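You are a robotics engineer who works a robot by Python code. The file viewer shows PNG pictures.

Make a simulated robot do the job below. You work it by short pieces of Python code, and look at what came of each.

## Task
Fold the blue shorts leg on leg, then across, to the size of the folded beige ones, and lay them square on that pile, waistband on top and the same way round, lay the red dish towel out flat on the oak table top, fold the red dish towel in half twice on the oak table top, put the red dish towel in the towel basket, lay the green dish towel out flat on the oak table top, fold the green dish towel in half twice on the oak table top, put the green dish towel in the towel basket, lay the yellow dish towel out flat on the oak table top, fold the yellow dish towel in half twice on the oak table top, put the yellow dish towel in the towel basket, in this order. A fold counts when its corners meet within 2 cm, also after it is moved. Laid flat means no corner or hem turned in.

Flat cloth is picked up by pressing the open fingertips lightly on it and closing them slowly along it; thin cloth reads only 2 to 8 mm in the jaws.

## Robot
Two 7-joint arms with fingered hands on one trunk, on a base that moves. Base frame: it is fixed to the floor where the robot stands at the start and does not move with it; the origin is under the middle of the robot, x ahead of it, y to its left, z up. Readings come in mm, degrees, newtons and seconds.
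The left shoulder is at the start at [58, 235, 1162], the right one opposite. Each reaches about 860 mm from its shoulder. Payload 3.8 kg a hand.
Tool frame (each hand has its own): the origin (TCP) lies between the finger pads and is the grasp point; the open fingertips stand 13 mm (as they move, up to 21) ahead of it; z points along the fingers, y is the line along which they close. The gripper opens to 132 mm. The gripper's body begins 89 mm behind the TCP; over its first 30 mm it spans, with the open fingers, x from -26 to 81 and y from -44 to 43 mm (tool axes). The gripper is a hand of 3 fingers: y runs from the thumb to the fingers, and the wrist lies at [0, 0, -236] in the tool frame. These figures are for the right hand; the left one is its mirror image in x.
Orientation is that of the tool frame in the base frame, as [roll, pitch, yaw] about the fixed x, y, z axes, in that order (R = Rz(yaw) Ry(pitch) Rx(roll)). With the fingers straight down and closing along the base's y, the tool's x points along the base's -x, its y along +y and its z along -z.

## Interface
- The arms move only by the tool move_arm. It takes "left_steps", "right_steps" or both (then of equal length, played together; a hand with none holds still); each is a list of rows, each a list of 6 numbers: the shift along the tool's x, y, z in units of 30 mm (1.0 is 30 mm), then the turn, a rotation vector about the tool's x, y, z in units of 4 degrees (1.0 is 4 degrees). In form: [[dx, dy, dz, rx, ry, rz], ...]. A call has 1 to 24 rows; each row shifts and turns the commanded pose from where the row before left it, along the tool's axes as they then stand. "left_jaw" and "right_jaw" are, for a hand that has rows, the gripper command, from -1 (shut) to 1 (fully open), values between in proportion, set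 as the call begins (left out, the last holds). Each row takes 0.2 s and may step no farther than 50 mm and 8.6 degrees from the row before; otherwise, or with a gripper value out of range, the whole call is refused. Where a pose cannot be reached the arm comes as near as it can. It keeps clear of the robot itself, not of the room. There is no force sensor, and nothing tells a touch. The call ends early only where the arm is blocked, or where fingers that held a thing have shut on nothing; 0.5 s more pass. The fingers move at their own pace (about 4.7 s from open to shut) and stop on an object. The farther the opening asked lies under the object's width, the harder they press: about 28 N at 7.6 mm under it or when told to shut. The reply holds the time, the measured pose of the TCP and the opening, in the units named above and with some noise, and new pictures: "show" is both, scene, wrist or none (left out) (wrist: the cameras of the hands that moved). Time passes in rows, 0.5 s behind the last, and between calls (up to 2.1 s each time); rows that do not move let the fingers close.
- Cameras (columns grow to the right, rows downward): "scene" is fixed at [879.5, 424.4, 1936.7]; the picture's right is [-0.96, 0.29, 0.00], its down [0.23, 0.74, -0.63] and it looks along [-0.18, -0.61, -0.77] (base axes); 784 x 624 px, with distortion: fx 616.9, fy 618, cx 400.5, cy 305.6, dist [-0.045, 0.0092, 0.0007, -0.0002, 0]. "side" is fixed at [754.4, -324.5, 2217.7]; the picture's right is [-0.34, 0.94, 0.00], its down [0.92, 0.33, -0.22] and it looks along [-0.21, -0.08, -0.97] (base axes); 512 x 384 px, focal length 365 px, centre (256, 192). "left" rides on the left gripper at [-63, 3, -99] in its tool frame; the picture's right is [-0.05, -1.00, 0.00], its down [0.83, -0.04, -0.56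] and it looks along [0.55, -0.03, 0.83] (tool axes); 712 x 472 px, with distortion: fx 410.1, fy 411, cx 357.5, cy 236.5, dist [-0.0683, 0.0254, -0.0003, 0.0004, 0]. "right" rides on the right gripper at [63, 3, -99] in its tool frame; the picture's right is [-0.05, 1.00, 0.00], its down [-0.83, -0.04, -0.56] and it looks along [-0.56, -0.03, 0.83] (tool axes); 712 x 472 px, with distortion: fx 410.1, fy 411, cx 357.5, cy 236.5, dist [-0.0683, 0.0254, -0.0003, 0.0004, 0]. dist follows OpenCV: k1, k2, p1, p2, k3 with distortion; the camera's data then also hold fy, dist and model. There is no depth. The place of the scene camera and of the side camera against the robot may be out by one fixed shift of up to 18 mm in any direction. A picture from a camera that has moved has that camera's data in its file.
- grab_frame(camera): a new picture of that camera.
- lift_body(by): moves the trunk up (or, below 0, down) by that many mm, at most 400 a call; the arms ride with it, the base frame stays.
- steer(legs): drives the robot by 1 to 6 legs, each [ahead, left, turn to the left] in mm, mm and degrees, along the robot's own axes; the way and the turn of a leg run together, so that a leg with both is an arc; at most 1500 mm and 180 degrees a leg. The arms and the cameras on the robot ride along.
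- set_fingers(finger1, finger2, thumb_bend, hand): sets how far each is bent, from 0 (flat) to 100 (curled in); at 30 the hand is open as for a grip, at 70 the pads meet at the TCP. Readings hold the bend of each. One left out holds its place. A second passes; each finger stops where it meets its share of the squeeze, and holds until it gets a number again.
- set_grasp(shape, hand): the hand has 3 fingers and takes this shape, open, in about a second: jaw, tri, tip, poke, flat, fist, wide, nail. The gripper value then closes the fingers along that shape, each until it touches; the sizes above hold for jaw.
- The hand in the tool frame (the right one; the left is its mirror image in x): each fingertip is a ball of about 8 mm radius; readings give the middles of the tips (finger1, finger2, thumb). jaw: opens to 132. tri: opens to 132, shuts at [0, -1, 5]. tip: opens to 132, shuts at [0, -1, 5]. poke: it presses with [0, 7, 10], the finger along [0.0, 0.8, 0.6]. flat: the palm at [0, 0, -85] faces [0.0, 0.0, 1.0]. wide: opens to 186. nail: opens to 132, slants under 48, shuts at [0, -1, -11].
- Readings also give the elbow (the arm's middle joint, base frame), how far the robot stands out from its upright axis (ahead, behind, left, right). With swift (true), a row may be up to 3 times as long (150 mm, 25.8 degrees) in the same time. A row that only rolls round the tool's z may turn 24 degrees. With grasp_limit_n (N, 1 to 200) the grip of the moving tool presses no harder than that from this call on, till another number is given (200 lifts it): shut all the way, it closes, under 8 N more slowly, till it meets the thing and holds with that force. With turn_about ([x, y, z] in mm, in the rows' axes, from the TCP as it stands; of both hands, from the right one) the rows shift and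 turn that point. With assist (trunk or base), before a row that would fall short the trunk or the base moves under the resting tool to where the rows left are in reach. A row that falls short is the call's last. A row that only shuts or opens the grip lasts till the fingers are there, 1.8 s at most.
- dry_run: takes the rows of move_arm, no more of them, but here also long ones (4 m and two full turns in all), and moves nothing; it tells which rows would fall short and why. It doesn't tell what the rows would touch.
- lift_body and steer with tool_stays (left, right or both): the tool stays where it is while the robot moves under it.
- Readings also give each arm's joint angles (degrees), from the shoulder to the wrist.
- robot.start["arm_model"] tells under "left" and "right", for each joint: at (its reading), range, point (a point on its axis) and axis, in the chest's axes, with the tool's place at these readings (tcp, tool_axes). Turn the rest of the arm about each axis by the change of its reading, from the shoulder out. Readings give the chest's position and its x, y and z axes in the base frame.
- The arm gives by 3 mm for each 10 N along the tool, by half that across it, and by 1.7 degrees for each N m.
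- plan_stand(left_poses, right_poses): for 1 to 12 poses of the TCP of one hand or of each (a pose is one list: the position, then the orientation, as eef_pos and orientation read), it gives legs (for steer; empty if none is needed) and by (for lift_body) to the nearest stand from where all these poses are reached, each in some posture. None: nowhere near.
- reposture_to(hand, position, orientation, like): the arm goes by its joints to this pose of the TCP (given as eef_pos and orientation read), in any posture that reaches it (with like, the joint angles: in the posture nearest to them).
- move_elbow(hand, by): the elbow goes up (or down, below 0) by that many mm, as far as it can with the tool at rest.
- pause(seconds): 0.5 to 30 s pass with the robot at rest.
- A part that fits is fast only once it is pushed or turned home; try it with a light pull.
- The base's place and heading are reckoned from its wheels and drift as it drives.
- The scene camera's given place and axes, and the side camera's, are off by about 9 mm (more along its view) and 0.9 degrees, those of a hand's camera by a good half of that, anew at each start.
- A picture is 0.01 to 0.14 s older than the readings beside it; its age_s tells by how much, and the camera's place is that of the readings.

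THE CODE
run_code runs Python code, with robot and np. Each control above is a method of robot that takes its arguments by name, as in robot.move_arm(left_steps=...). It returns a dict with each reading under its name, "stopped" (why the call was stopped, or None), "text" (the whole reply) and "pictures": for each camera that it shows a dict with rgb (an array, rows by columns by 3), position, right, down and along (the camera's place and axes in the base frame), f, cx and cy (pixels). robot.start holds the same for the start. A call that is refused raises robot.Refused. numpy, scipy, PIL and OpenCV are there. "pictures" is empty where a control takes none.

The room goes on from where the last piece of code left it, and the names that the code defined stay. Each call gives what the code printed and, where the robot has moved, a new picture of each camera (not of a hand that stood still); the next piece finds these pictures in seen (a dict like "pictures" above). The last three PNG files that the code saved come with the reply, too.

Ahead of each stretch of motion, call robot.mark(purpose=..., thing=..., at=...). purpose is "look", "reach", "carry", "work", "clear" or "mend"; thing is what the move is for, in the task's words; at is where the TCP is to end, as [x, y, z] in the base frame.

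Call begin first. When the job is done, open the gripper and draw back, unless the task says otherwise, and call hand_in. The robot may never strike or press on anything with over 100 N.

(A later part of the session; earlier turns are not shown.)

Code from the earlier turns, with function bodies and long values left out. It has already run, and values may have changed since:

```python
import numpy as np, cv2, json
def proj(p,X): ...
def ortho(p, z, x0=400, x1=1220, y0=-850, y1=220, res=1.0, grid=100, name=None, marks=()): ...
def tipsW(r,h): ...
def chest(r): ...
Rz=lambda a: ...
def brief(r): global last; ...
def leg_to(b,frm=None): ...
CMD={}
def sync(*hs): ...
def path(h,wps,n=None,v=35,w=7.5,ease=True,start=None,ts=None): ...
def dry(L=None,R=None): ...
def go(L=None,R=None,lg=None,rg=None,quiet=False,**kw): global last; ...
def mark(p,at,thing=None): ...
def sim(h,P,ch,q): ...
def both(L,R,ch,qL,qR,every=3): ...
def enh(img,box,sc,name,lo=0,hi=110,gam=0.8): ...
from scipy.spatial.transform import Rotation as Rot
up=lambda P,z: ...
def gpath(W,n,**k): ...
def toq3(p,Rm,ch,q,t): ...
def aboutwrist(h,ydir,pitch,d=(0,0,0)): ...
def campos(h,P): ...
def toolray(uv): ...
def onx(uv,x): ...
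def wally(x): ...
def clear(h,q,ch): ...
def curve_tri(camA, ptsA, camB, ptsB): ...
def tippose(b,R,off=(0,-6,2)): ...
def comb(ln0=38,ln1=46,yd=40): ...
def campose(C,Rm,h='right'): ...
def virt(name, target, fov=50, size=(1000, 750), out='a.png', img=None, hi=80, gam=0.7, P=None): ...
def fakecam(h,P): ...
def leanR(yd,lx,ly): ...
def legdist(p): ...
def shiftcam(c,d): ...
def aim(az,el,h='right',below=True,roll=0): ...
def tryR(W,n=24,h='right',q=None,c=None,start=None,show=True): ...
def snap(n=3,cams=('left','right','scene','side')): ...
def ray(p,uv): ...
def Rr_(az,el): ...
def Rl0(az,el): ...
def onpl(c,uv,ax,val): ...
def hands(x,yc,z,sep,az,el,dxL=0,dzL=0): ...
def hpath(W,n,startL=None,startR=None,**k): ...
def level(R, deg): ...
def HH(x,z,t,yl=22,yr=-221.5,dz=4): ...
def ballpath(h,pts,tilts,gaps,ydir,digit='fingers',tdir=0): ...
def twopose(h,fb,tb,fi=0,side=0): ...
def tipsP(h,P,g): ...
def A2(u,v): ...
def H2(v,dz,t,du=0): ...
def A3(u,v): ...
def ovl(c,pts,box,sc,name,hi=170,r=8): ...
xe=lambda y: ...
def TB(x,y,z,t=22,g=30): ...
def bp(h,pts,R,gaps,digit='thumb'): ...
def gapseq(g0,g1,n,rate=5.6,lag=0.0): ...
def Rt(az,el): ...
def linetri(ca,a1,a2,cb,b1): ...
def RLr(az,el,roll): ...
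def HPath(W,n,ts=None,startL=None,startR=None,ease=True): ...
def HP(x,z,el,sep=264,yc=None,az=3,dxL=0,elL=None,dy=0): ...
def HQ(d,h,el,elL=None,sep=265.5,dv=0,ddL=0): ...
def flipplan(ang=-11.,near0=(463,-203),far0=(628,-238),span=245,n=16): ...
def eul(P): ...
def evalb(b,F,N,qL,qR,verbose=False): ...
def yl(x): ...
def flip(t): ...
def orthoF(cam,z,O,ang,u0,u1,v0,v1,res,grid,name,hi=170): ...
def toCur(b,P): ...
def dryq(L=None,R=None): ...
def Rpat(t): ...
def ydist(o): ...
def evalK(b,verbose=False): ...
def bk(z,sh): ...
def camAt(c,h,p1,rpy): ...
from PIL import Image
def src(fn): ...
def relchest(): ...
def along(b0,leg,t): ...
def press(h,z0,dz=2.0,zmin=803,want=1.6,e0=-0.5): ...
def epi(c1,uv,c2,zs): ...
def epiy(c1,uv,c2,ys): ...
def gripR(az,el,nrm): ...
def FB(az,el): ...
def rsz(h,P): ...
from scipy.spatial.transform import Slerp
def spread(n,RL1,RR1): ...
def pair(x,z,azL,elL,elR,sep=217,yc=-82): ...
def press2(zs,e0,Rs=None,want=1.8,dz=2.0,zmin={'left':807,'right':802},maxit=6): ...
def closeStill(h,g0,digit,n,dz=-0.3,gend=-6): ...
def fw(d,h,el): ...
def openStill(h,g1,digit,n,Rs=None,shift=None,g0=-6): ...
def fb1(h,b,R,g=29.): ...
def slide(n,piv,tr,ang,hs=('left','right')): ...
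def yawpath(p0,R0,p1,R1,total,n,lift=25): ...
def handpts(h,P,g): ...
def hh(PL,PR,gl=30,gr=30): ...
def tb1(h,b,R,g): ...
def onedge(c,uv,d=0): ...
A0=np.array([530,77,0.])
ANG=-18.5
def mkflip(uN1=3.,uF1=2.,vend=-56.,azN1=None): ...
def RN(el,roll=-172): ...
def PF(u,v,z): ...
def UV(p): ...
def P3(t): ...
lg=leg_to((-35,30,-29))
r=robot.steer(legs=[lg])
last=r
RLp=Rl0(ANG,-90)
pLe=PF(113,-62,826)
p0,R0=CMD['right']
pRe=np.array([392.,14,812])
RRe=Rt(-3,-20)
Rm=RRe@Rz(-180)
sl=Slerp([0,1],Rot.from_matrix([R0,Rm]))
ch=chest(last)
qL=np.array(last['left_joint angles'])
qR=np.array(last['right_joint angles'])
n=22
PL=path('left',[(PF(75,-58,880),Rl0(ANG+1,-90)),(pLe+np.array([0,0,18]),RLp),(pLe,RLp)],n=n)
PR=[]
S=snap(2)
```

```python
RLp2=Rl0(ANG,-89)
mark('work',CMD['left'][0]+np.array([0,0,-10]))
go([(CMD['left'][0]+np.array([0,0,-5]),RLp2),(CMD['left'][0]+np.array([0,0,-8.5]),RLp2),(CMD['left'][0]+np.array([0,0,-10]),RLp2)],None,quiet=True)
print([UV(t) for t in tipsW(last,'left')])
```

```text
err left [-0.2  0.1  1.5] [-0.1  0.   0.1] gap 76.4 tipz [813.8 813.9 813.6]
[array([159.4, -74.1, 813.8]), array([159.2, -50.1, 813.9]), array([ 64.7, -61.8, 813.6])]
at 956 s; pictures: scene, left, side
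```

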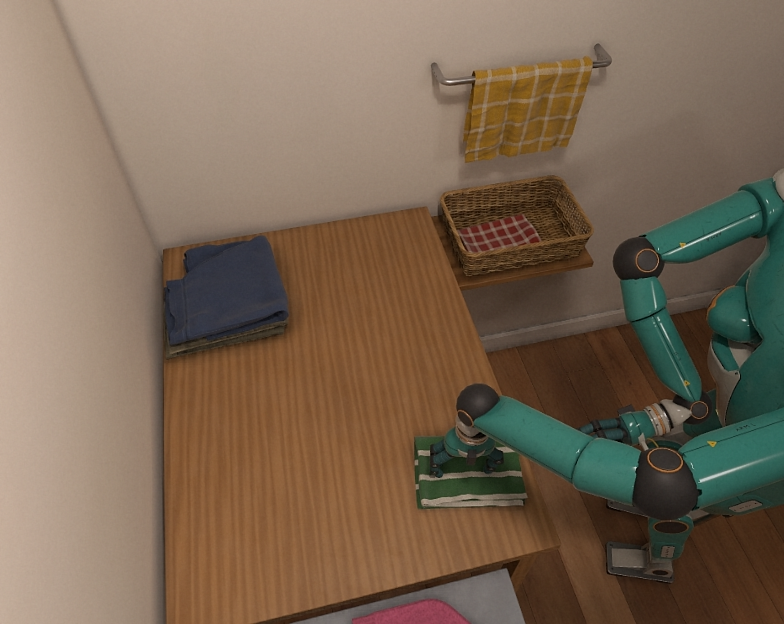

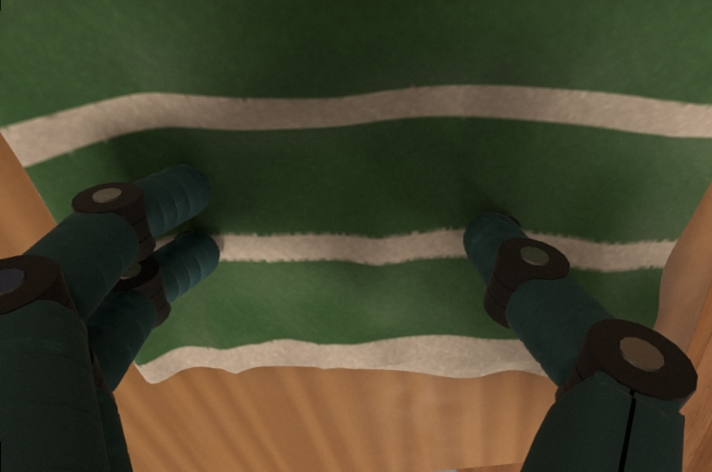

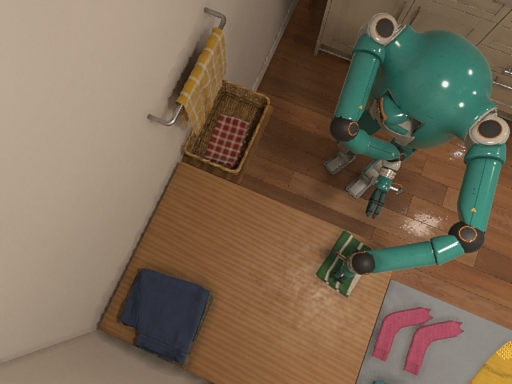

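```python
piv=PF(-2,-66,0); tgt=np.array([442.5,9,0])
CMD['left']=(CMD['left'][0],CMD['left'][1])
PL=slide(12,piv,tgt-piv,14.5,hs=('left',))['left']
PL=[(p+np.array([0,0,-0.8]),R) for p,R in PL]
PL=[(CMD['left'][0]+np.array([0,0,-0.8]),CMD['left'][1])]+PL
print(rsz('left',PL),[t.round() for t in tipsP('left',PL[-1],77)], min(hh(PL,[CMD['right']]*13,78,64)))
if dry(PL,None):
    mark('work',PL[-1][0])
    go(PL,None,quiet=True)
    S=snap(3)
    ortho(S['scene'],805,400,700,-120,140,res=0.4,grid=20,name='a.png')
    ortho(S['left'],806,400,700,-120,140,res=0.4,grid=20,name='b.png')
    Image.fromarray(np.clip(S['right']['rgb']*1.5,0,255).astype(np.uint8)).save('c.png')
```

```text
([1, 3, 4, 5, 6, 7, 7, 7, 7, 6, 6, 4, 3], [0.0, 0.7, 1.0, 1.2, 1.4, 1.5, 1.6, 1.6, 1.5, 1.4, 1.2, 1.0, 0.7]) [array([603., -10., 811.]), array([605.,  14., 811.]), array([510.,   8., 810.])] 51
every row is in reach
  err left [ 0.3 -0.9  2.3] [-0.1  0.  -0. ] gap 57.3 tipz [813.2 813.3 813.5]
at 959 s; pictures: scene, left, side, a.png, b.png, c.png
```

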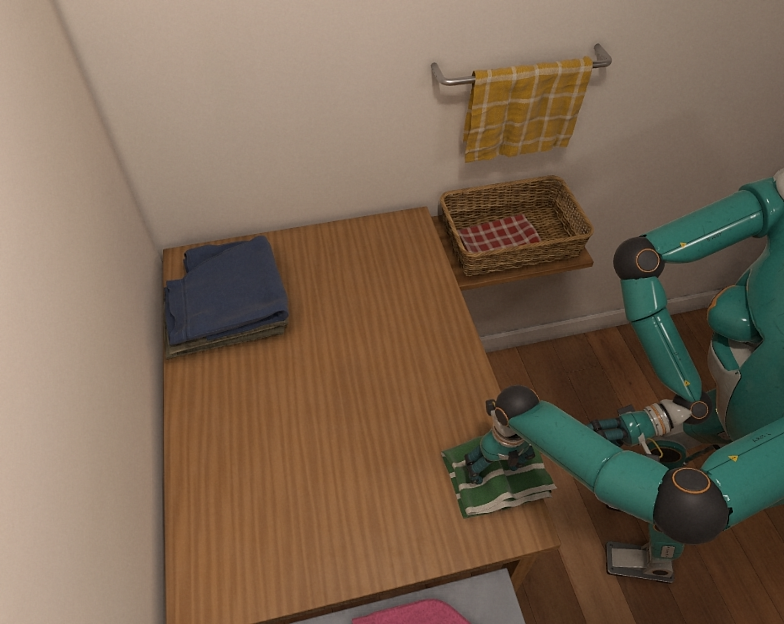

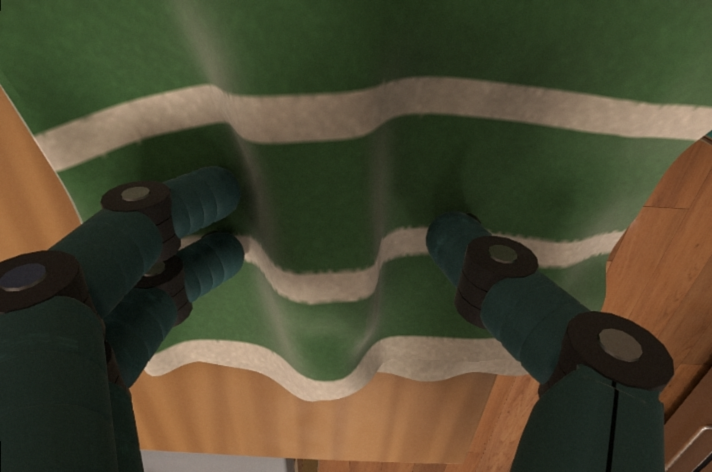

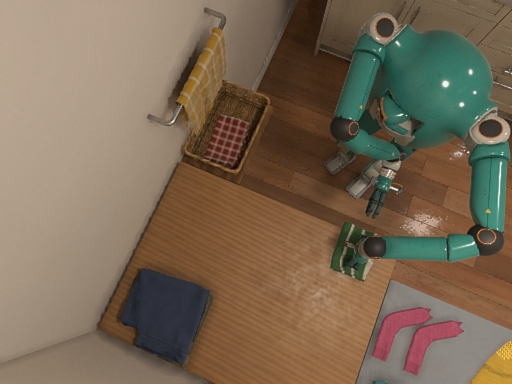

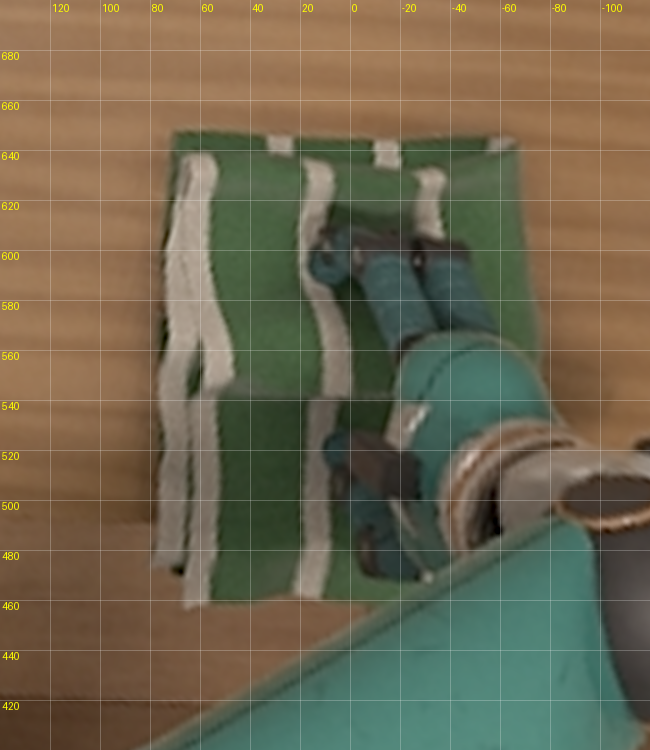

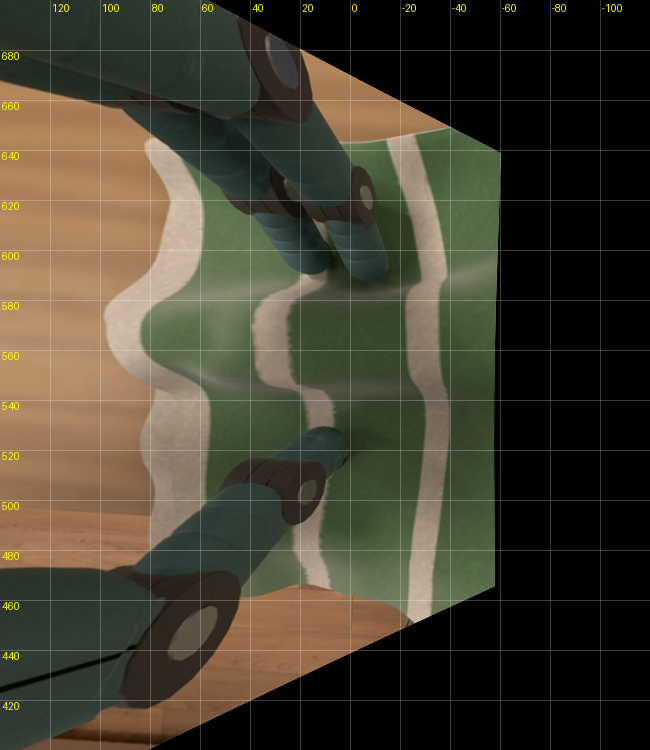

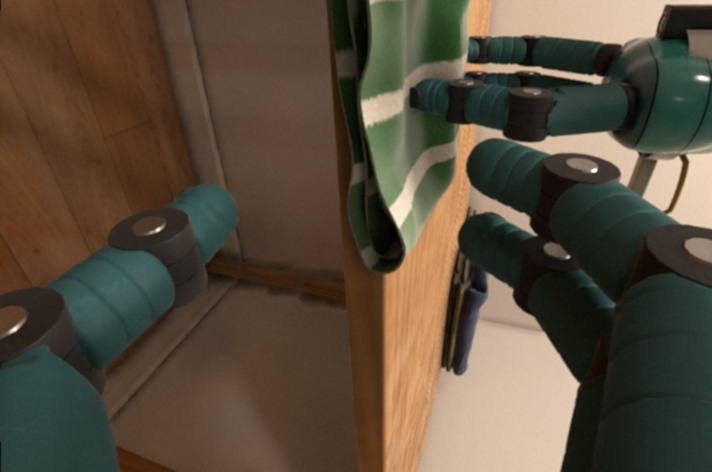

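```python
print(last['left_fingertips'],last['left_bend'],tipsW(last,'left').round(1))
enh(S['scene']['rgb'],(435,430,570,530),6,'a.png',hi=200)
enh(S['right']['rgb'],(300,0,500,290),3.2,'b.png',hi=150)
enh(S['left']['rgb'],(120,280,560,430),2.2,'c.png',hi=150)
```

```text
[[-12.0, 37.6, 5.0], [11.7, 38.2, 4.8], [-0.1, -36.5, 3.4]] [52.0, 52.0, 53.0] [[594.6 -10.5 813.2]
 [596.8  13.1 813.3]
 [521.4   6.5 813.5]]
at 959 s; pictures: a.png, b.png, c.png
```

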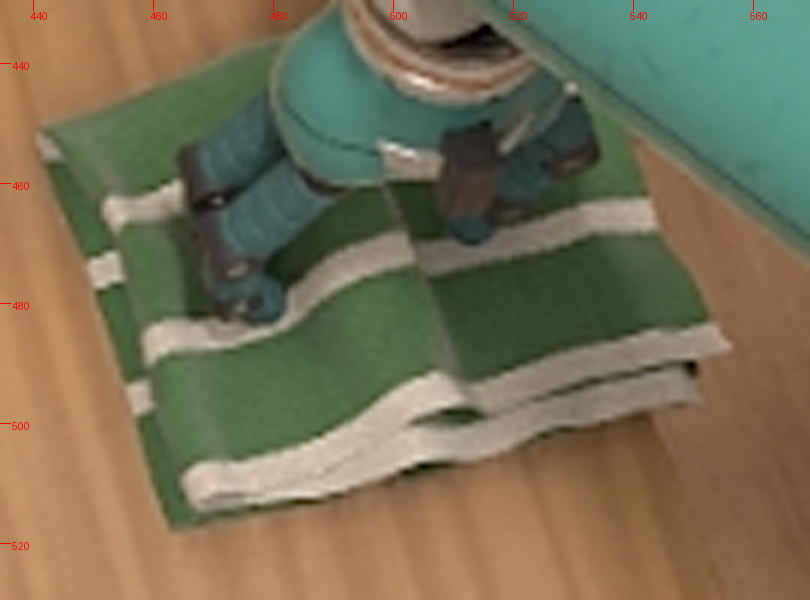

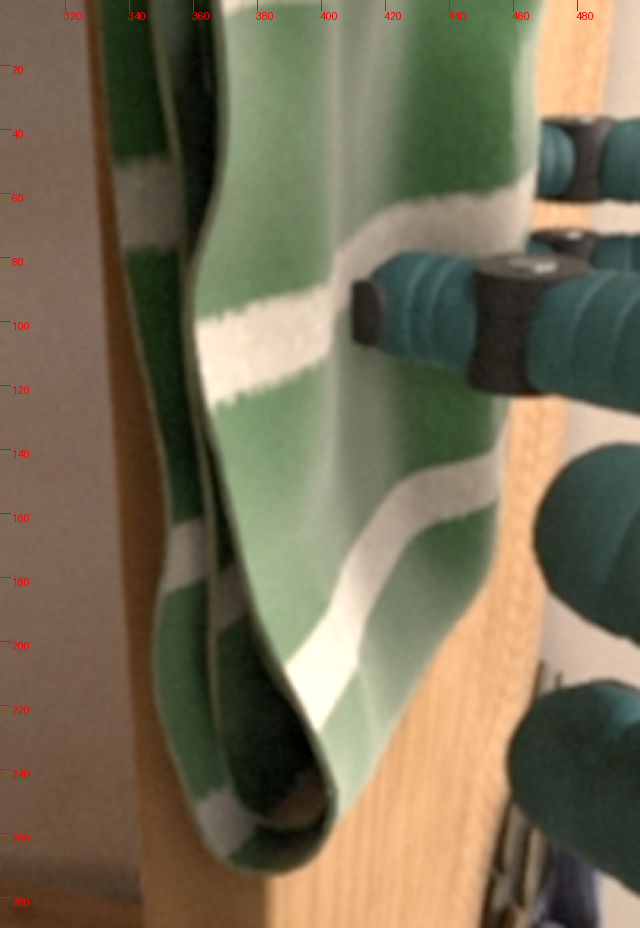

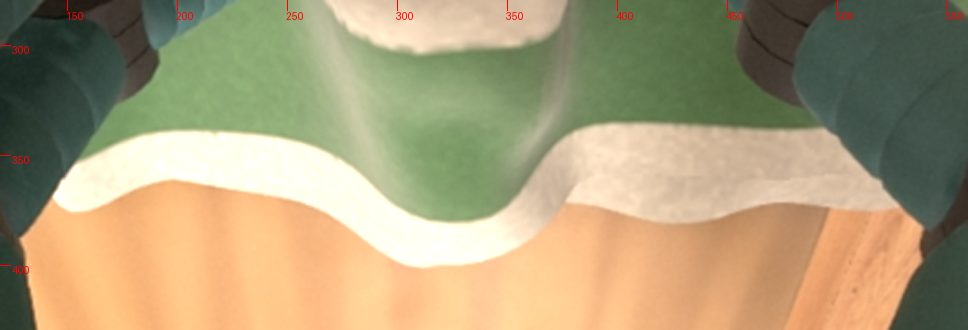

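```python
pl=(CMD['left'][0]+np.array([0,0,0.3]),CMD['left'][1])
mark('mend',pl[0])
go([pl]*5,None,lg=80,quiet=True)
print(tipsW(last,'left').round(1))
S=snap(3)
enh(S['scene']['rgb'],(435,430,570,530),6,'a.png',hi=200)
enh(S['right']['rgb'],(300,0,500,290),3.2,'b.png',hi=150)
ortho(S['left'],806,400,700,-120,140,res=0.4,grid=20,name='c.png')
```

```text
err left [-1.  -0.7  2.1] [-0.1  0.3 -0. ] gap 67.5 tipz [813.7 812.6 813.2]
[[598.3 -10.7 813.7]
 [598.9  13.4 812.6]
 [515.2   8.  813.2]]
at 962 s; pictures: scene, left, side, a.png, b.png, c.png
```

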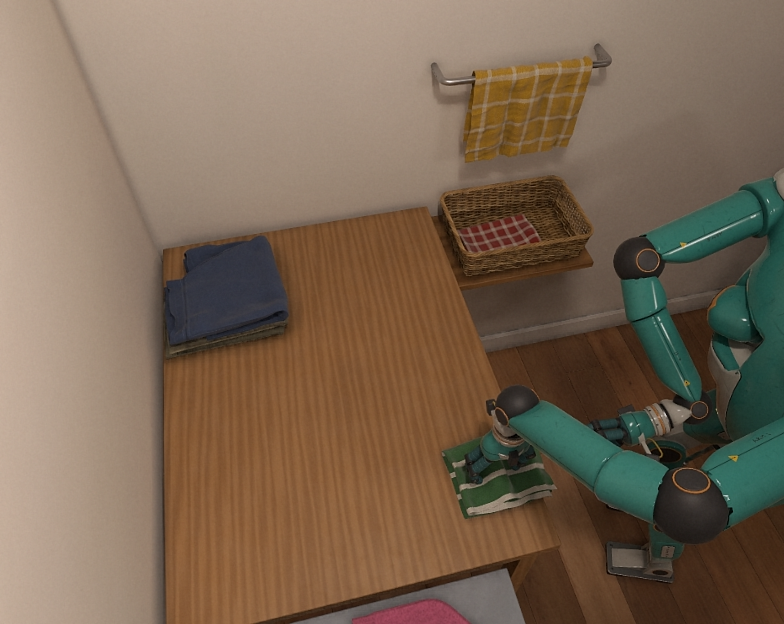

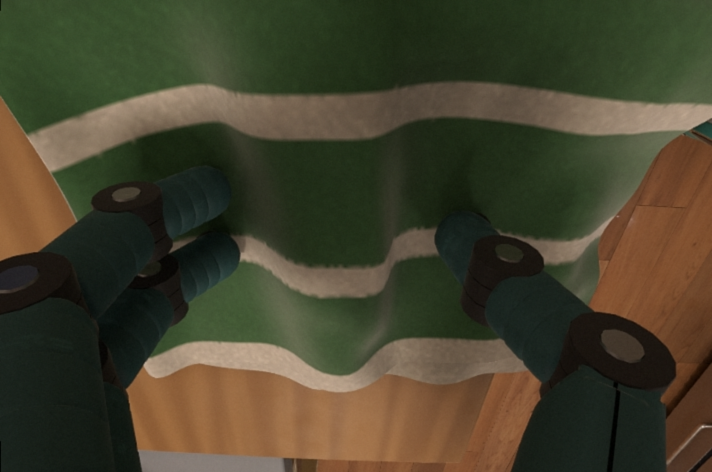

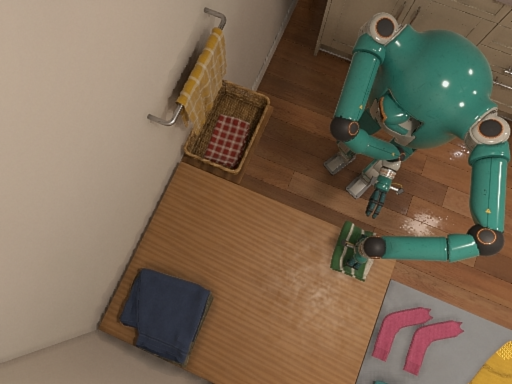

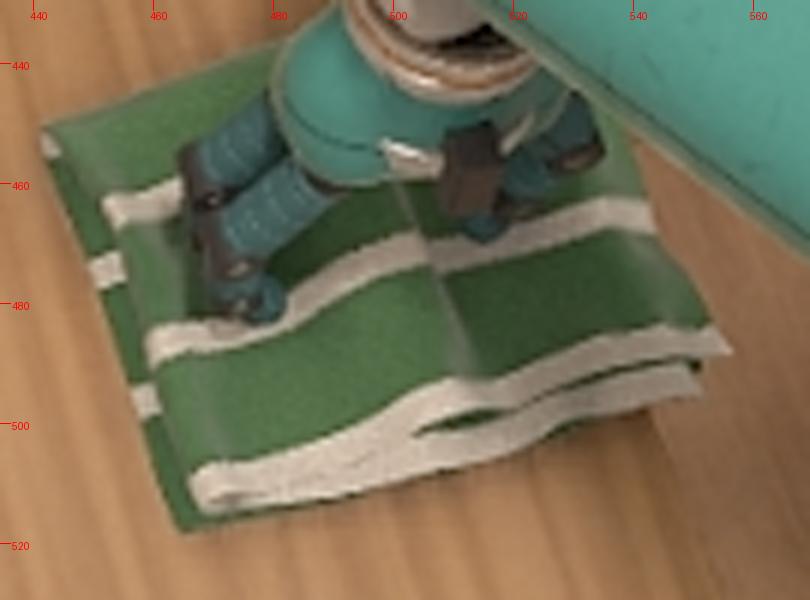

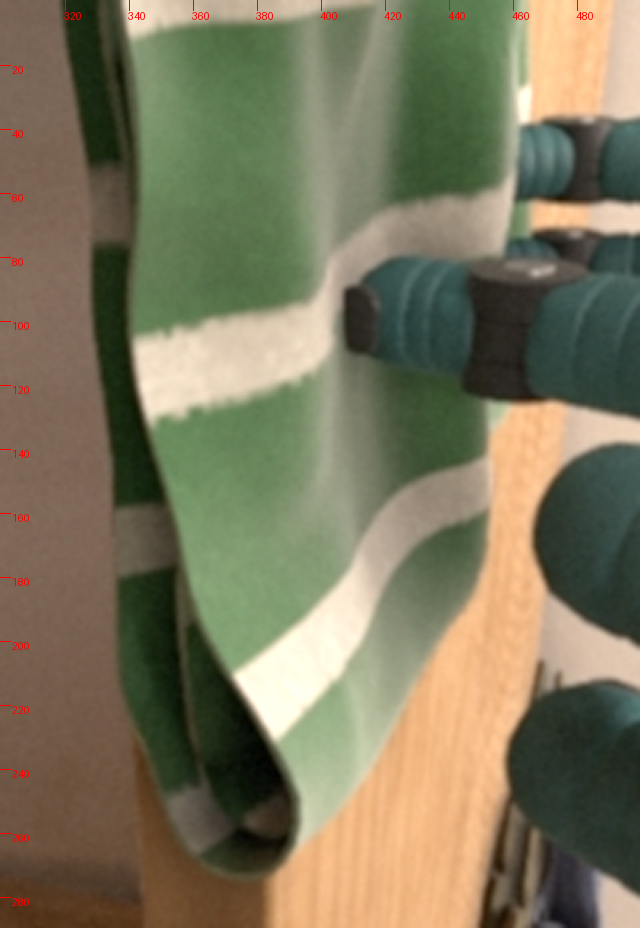

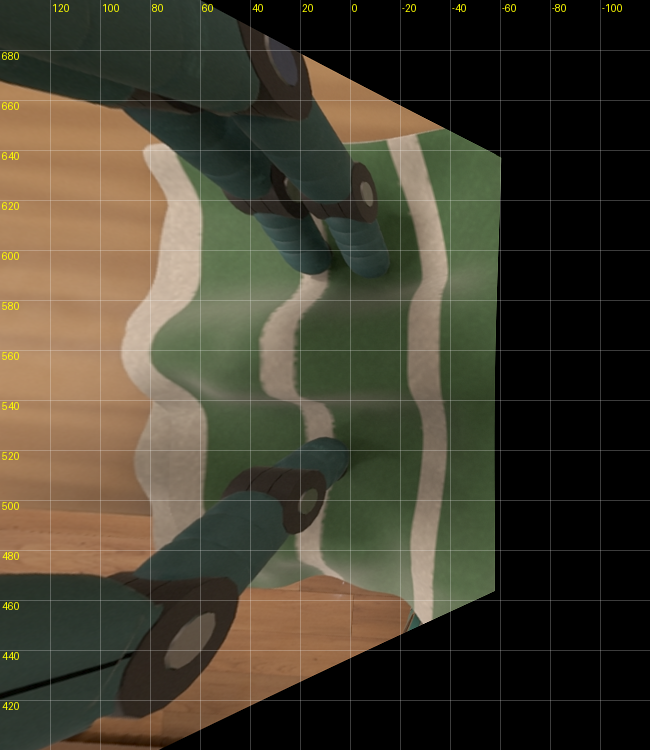

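```python
c=S['right']; print(c['position'].round())
for uv in [(320,5),(329,60),(336,170),(341,110)]:
    print(uv,[np.round(onpl(c,uv,0,x)) for x in (455,465,475,484)])
print('slab bottom',np.round(onpl(c,(347,300),0,481)),'top',np.round(onpl(c,(384,300),0,481)))
print(tipsW(last,'right').round(1))
```

```text
[306.  77. 851.]
(320, 5) [array([455.,  58., 779.]), array([465.,  57., 774.]), array([475.,  56., 770.]), array([484.,  55., 765.])]
(329, 60) [array([455.,  39., 781.]), array([465.,  37., 776.]), array([475.,  34., 771.]), array([484.,  32., 767.])]
(336, 170) [array([455.,  -8., 779.]), array([465., -14., 774.]), array([475., -19., 770.]), array([484., -25., 765.])]
(341, 110) [array([455.,  20., 784.]), array([465.,  16., 780.]), array([475.,  12., 775.]), array([484.,   9., 771.])]
slab bottom [ 481. -120.  765.] top [ 481. -112.  791.]
[[409.4  24.4 847.7]
 [407.5   0.5 847.2]
 [379.8  14.1 772.9]]
at 962 s; pictures: none, as the robot has not moved
```

```python
RRe=Rt(-3,-20)
p0,R0=CMD['left']
n=16
PL=path('left',[(p0+np.array([0,0,18]),R0),(p0+np.array([12,15,70]),R0),(np.array([585,135,960.]),Rl0(-15,-85))],n=12); PL=PL+[PL[-1]]*(n-12)
yy=12
W=[tb1('right',b,RRe,63.) for b in ([405,yy+2,760],[440,yy+1,752],[468,yy,753],[475,yy,764],[475.3,yy,786.5])]
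PR=path('right',W,n=n,ts=np.cumsum([28,33,27,20,36.]))
print(hh(PL,PR,80,63)); print([tipsP('right',P,63)[2].round().tolist() for P in PR])
if dry(PL,PR):
    mark('reach',PR[-1][0])
    go(PL,PR,quiet=True)
    S=snap(2)
    enh(S['right']['rgb'],(100,0,560,330),2,'b.png',hi=150)
    enh(S['scene']['rgb'],(435,400,630,540),4.5,'a.png',hi=200)
    print(tipsW(last,'right').round(1))
```

```text
[45, 40, 43, 47, 51, 59, 70, 81, 95, 112, 128, 136, 133, 130, 127, 126]
[[386.0, 14.0, 770.0], [393.0, 14.0, 765.0], [401.0, 14.0, 761.0], [410.0, 14.0, 758.0], [420.0, 14.0, 755.0], [431.0, 13.0, 752.0], [441.0, 13.0, 752.0], [453.0, 13.0, 752.0], [463.0, 12.0, 752.0], [469.0, 12.0, 753.0], [473.0, 12.0, 759.0], [475.0, 12.0, 765.0], [475.0, 12.0, 771.0], [475.0, 12.0, 777.0], [475.0, 12.0, 783.0], [475.0, 12.0, 786.0]]
every row is in reach
  err left [-0.6 -0.2  0.3] [-0.   0.2  0.2] gap 79.2 tipz [958.9 959.  952.4]
  err right [-1.1 -0.2  0.6] [ 0.1  0.1 -0.2] gap 63.2 tipz [861.4 860.9 786.6]
[[502.6  22.1 861.4]
 [500.6  -1.8 860.9]
 [472.8  12.1 786.6]]
at 965 s; pictures: scene, right, left, side, b.png, a.png
```

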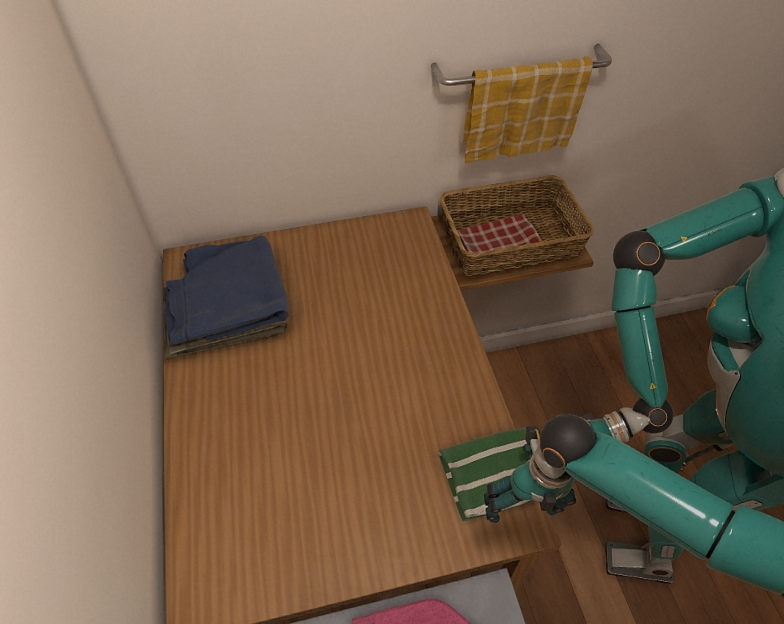

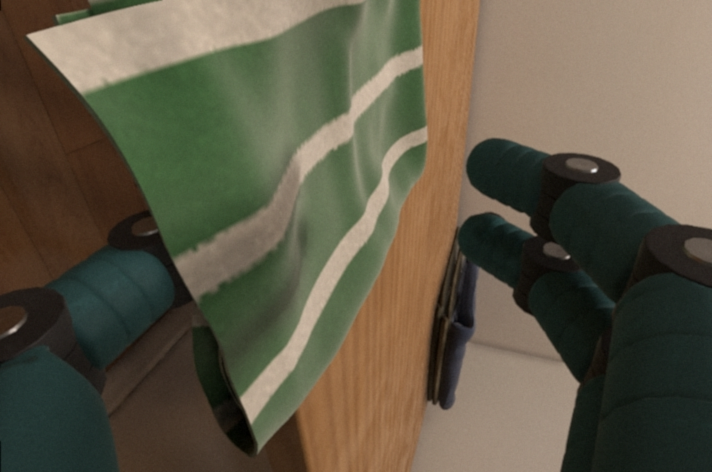

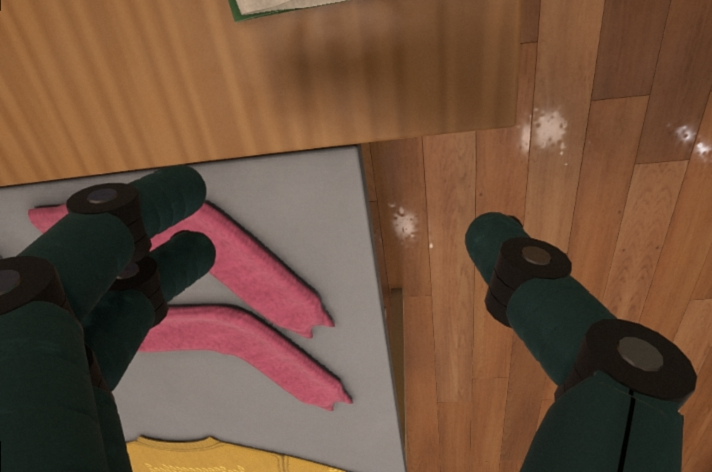

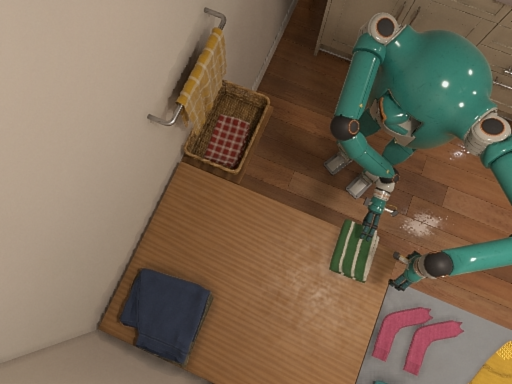

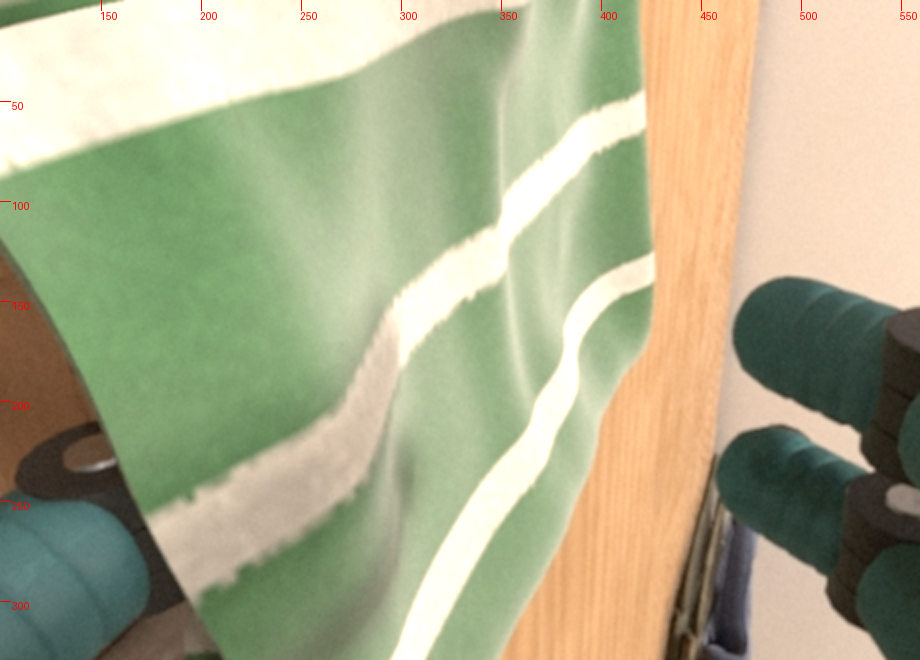

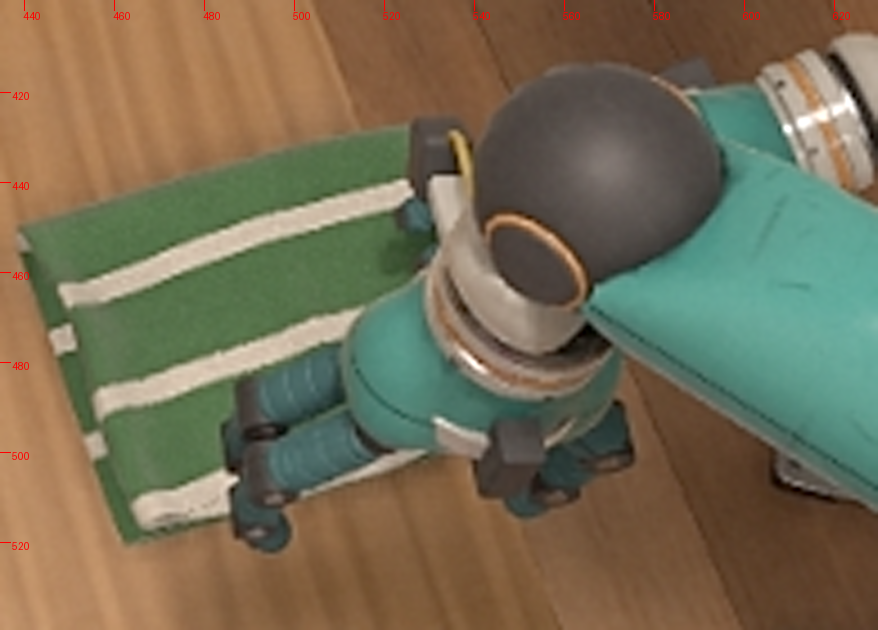

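```python
PR=closeStill('right',63,'thumb',14,dz=1.0)
print(PR[-1][0].round(1))
mark('reach',PR[-1][0])
go(None,PR,rg=0,quiet=True)
print(last['right_fingertips'],last['right_finger_gap'],tipsW(last,'right').round(1))
```

```text
[472.8  12.1 794.1]
  err right [ 0.7 -0.1  4.9] [ 0.1 -0.7 -0.2] gap 0.0 tipz [806.8 806.4 791.4]
[[12.3, 10.3, 6.0], [-12.3, 10.2, 6.6], [0.4, -6.2, 5.4]] 0.0 [[483.2  23.8 806.8]
 [482.4  -0.8 806.4]
 [476.6  12.2 791.4]]
at 968 s; pictures: scene, right, side
```

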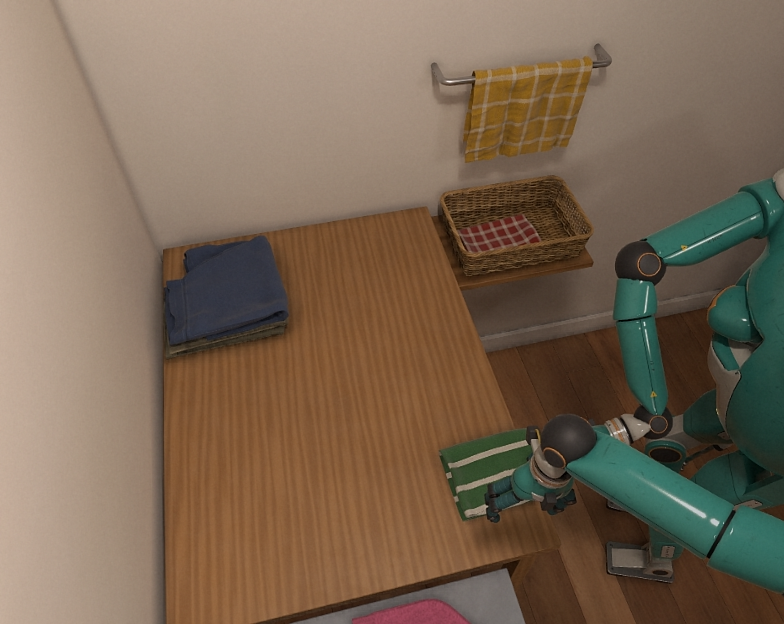

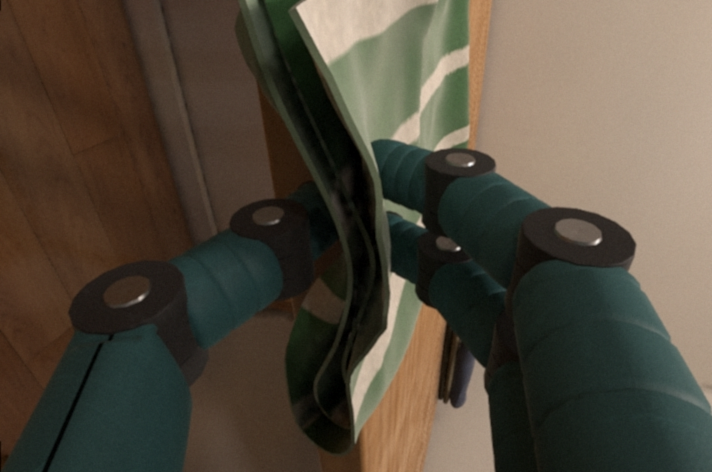

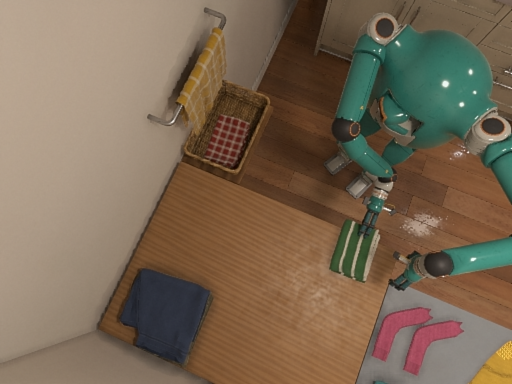

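```python
W=[(np.array([474,12,815.]),Rt(-3,-21)),(np.array([484,12,862.]),Rt(-3,-27)),(np.array([510,9,925.]),Rt(-3,-38)),(np.array([535,0,985.]),Rt(-3,-48)),(np.array([535,-50,1028.]),Rt(-3,-52)),(np.array([505,-170,1037.]),Rt(-3,-52)),(np.array([470,-310,1037.]),Rt(-3,-52))]
PR=path('right',W,n=24,ts=np.cumsum([22/12,48/20,68/22,66/24,66/26,124/32,144/32]))
print(rsz('right',PR)); PL=[CMD['left']]*24
print(hh(PL,PR,80,0))
ch=chest(last); qL=np.array(last['left_joint angles']); qR=np.array(last['right_joint angles'])
both(PL,PR,ch,qL,qR,every=4)
dry(None,PR)
```

```text
([4, 11, 14, 18, 20, 19, 20, 21, 21, 23, 22, 20, 25, 26, 24, 28, 31, 32, 30, 29, 29, 29, 29, 15], [0.2, 0.5, 1.4, 2.3, 2.3, 3.1, 3.2, 3.2, 3.3, 3.3, 3.3, 2.5, 1.4, 1.4, 0.5, 0.0, 0.0, 0.0, 0.0, 0.0, 0.0, 0.0, 0.0, 0.0])
[153, 148, 140, 130, 119, 104, 92, 78, 60, 43, 34, 36, 52, 65, 80, 102, 130, 159, 186, 213, 241, 269, 297, 311]
0 L 0 [585. 135. 960.] [ 106.   91.  -91.  101.  -80.   77. -135.] R 0 [473.  12. 798.] [ 101.   -5. -116.   83.    6.  -78.  127.] elR [ 212. -203. 1071.] d 361
4 L 0 [585. 135. 960.] [ 106.   91.  -91.  101.  -80.   77. -135.] R 0 [483.  12. 859.] [ 110.    1. -107.   91.   18.  -74.  120.] elR [ 222. -222. 1130.] d 331
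8 L 0 [585. 135. 960.] [ 106.   91.  -91.  101.  -80.   77. -135.] R 0 [514.   8. 934.] [120.   7. -96.  87.  45. -64. 100.] elR [ 221. -236. 1198.] d 266
12 L 0 [585. 135. 960.] [ 106.   91.  -91.  101.  -80.   77. -135.] R 0 [ 535.  -21. 1012.] [125.  12. -87.  78.  70. -64.  76.] elR [ 210. -252. 1244.] d 211
16 L 0 [585. 135. 960.] [ 106.   91.  -91.  101.  -80.   77. -135.] R 0 [ 519. -123. 1036.] [123.  29. -87.  89.  73. -63.  69.] elR [ 178. -339. 1261.] d 293
20 L 0 [585. 135. 960.] [ 106.   91.  -91.  101.  -80.   77. -135.] R 0 [ 488. -239. 1037.] [119.  47. -87.  99.  74. -59.  61.] elR [ 117. -424. 1261.] d 409
23 L 0 [585. 135. 960.] [ 106.   91.  -91.  101.  -80.   77. -135.] R 0 [ 470. -310. 1037.] [117.  57. -88. 101.  77. -55.  52.] elR [  73. -461. 1256.] d 480
every row is in reach
at 968 s; pictures: scene, side
```

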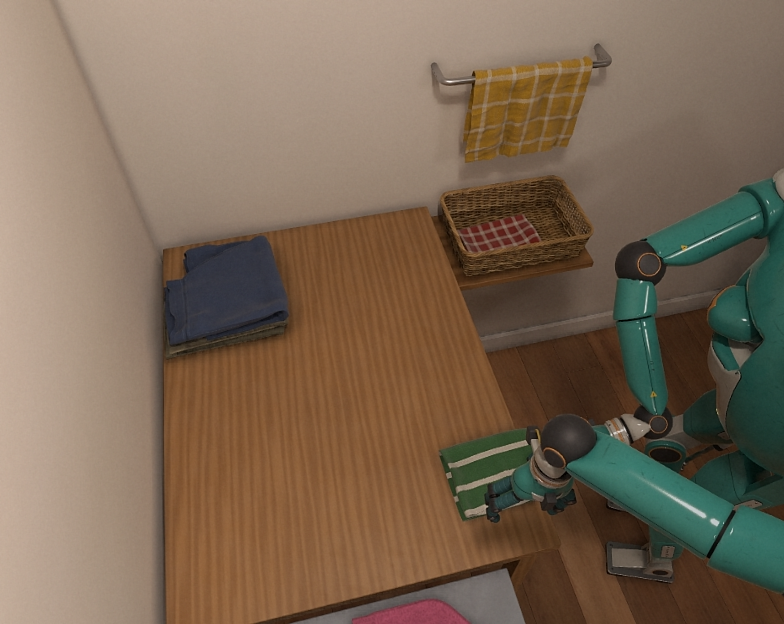

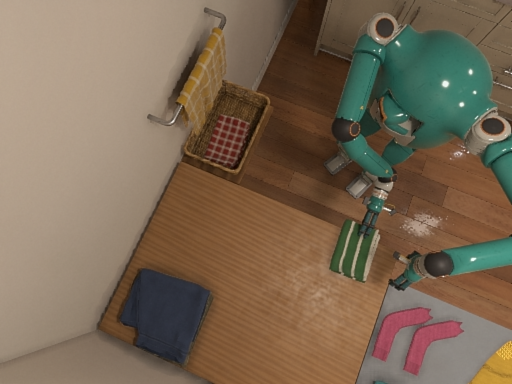

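```python
mark('carry',[216,-611,790])
go(None,PR,quiet=True)
print(last['right_fingertips'])
S=snap(2)
c=np.array(proj(S['scene'],np.array([[470,-310,950.]])))[0].astype(int)
enh(S['scene']['rgb'],(c[0]-90,c[1]-90,c[0]+90,c[1]+90),4.5,'a.png',hi=200)
c=np.array(proj(S['side'],np.array([[470,-310,950.]])))[0].astype(int)
enh(S['side']['rgb'],(c[0]-50,c[1]-50,c[0]+50,c[1]+50),7,'b.png',hi=200)
```

```text
err right [-0.5 -0.3 -0.4] [ 0.2 -0.2 -0.2] gap 0.0 tipz [1037.  1037.2 1029.6]
[[11.6, 7.9, 5.8], [-11.5, 9.2, 6.4], [-0.5, -5.6, 4.5]]
at 975 s; pictures: scene, right, side, a.png, b.png
```

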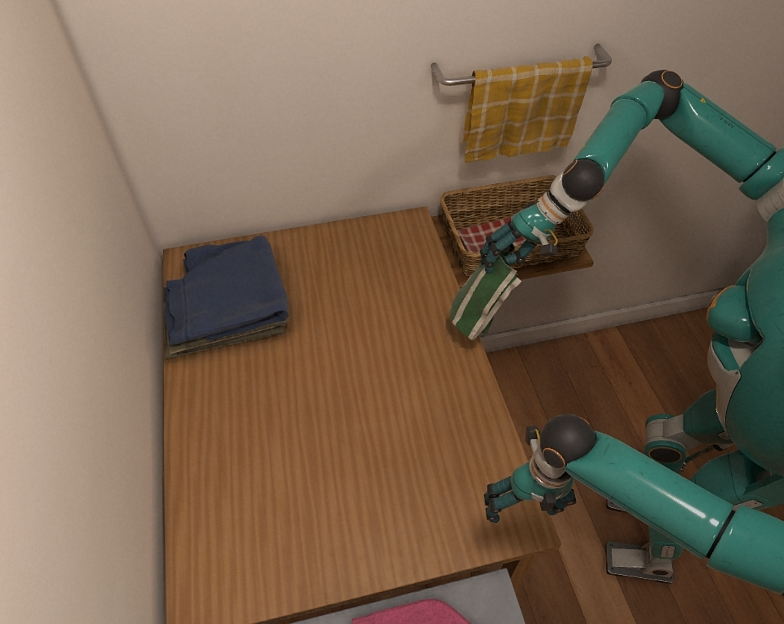

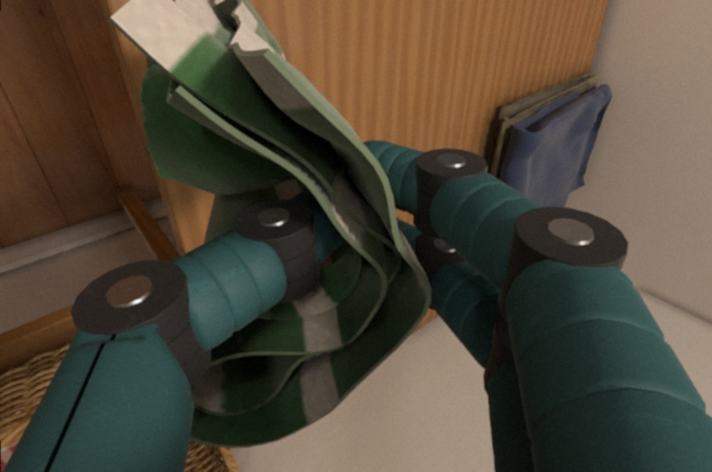

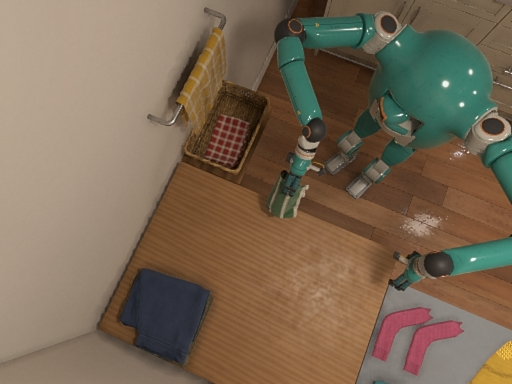

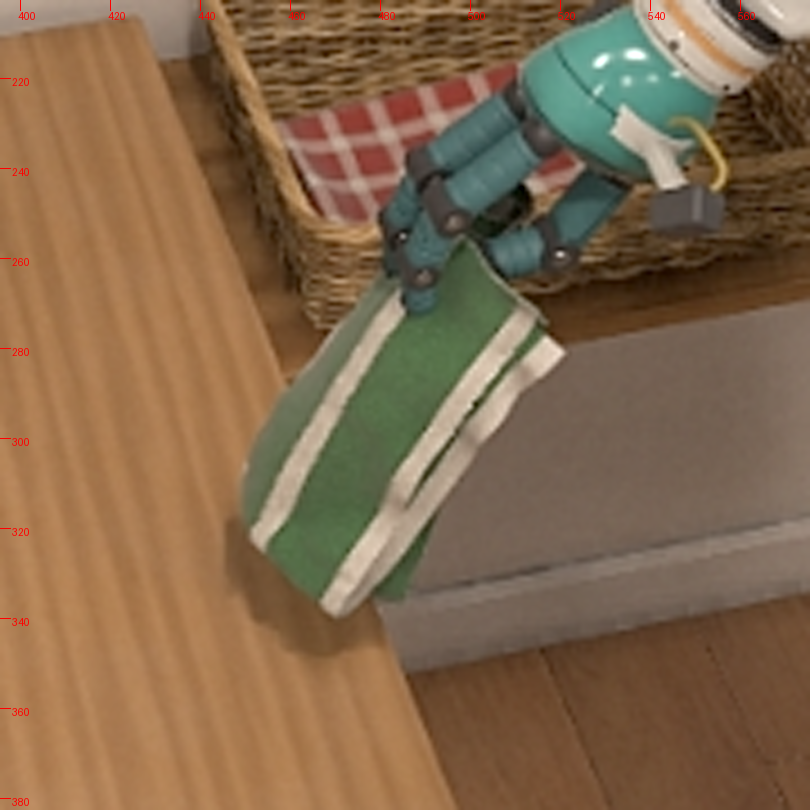

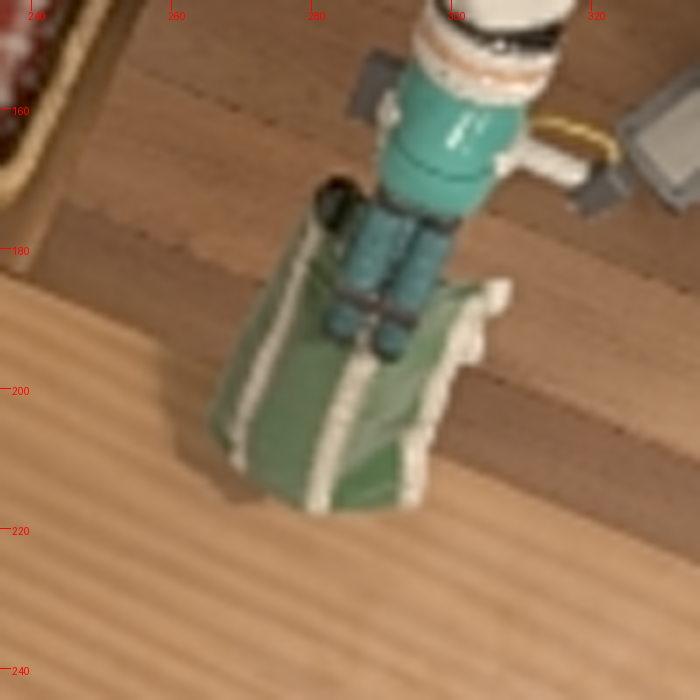

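```python
W=[(np.array([442,-500,1035.]),Rt(-3,-52)),(np.array([420,-600,1022.]),Rt(-3,-52)),(np.array([388,-611,992.]),Rt(-3,-53)),(np.array([342,-612,945.]),Rt(-3,-54)),(np.array([299,-612,896.]),Rt(-3,-55))]
PR=path('right',W,n=20,ts=np.cumsum([192/32,103/26,45/18,66/18,65/18]))
W2=[(np.array([259,-613,846.]),Rt(-3,-56)),(np.array([225,-613,811.]),Rt(-3,-57)),(np.array([212,-613,783.]),Rt(-3,-58))]
PR2=path('right',W2,n=9,start=PR[-1])
ch=chest(last); qR=np.array(last['right_joint angles'])
o=sim('right',PR+PR2,ch,qR)
for x in o[::2]: print(x[4].round(),round(x[0]),x[1].round(),clear('right',x[1],ch),round(ydist(x)))
print(rsz('right',PR)); dry(None,PR)
```

```text
[ 468. -328. 1037.] 0 [115.  59. -87. 101.  78. -55.  49.] (175, 239, 407) 180
[ 459. -398. 1037.] 0 [113.  66. -87.  97.  83. -51.  36.] (153, 218, 337) 167
[ 449. -462. 1036.] 0 [110.  70. -86.  91.  90. -50.  23.] (143, 205, 272) 156
[ 438. -522. 1034.] 0 [107.  72. -84.  83.  98. -49.   9.] (130, 197, 211) 126
[ 428. -583. 1028.] 0 [103.  73. -82.  73. 105. -50.  -5.] (75, 193, 151) 65
[ 410. -606. 1013.] 0 [100.  75. -81.  72. 107. -50. -10.] (49, 188, 126) 41
[ 381. -611.  985.] 0 [ 97.  79. -82.  77. 107. -47. -10.] (45, 181, 119) 34
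[ 355. -612.  959.] 0 [ 93.  82. -83.  82. 107. -43. -10.] (52, 176, 117) 34
[ 330. -612.  932.] 0 [ 90.  85. -84.  86. 107. -40. -10.] (64, 173, 116) 35
[ 305. -612.  903.] 0 [ 87.  87. -85.  89. 106. -36. -11.] (78, 172, 115) 36
[ 294. -612.  889.] 0 [ 85.  88. -86.  90. 106. -34. -12.] (83, 171, 114) 36
[ 271. -613.  860.] 0 [ 81.  89. -87.  91. 107. -30. -14.] (93, 170, 112) 36
[ 247. -613.  834.] 0 [ 78.  91. -88.  93. 107. -26. -16.] (105, 170, 111) 36
[ 223. -613.  808.] 0 [ 74.  91. -89.  93. 109. -23. -19.] (119, 170, 110) 36
[ 212. -613.  783.] 0 [ 72.  90. -89.  92. 109. -21. -20.] (131, 169, 109) 36
([18, 36, 34, 33, 32, 30, 31, 33, 29, 19, 16, 21, 19, 19, 19, 19, 19, 19, 19, 9], [0.0, 0.0, 0.0, 0.0, 0.0, 0.0, 0.0, 0.0, 0.0, 0.0, 0.4, 0.4, 0.3, 0.3, 0.3, 0.3, 0.3, 0.3, 0.3, 0.1])
every row is in reach
at 975 s; pictures: scene, side
```

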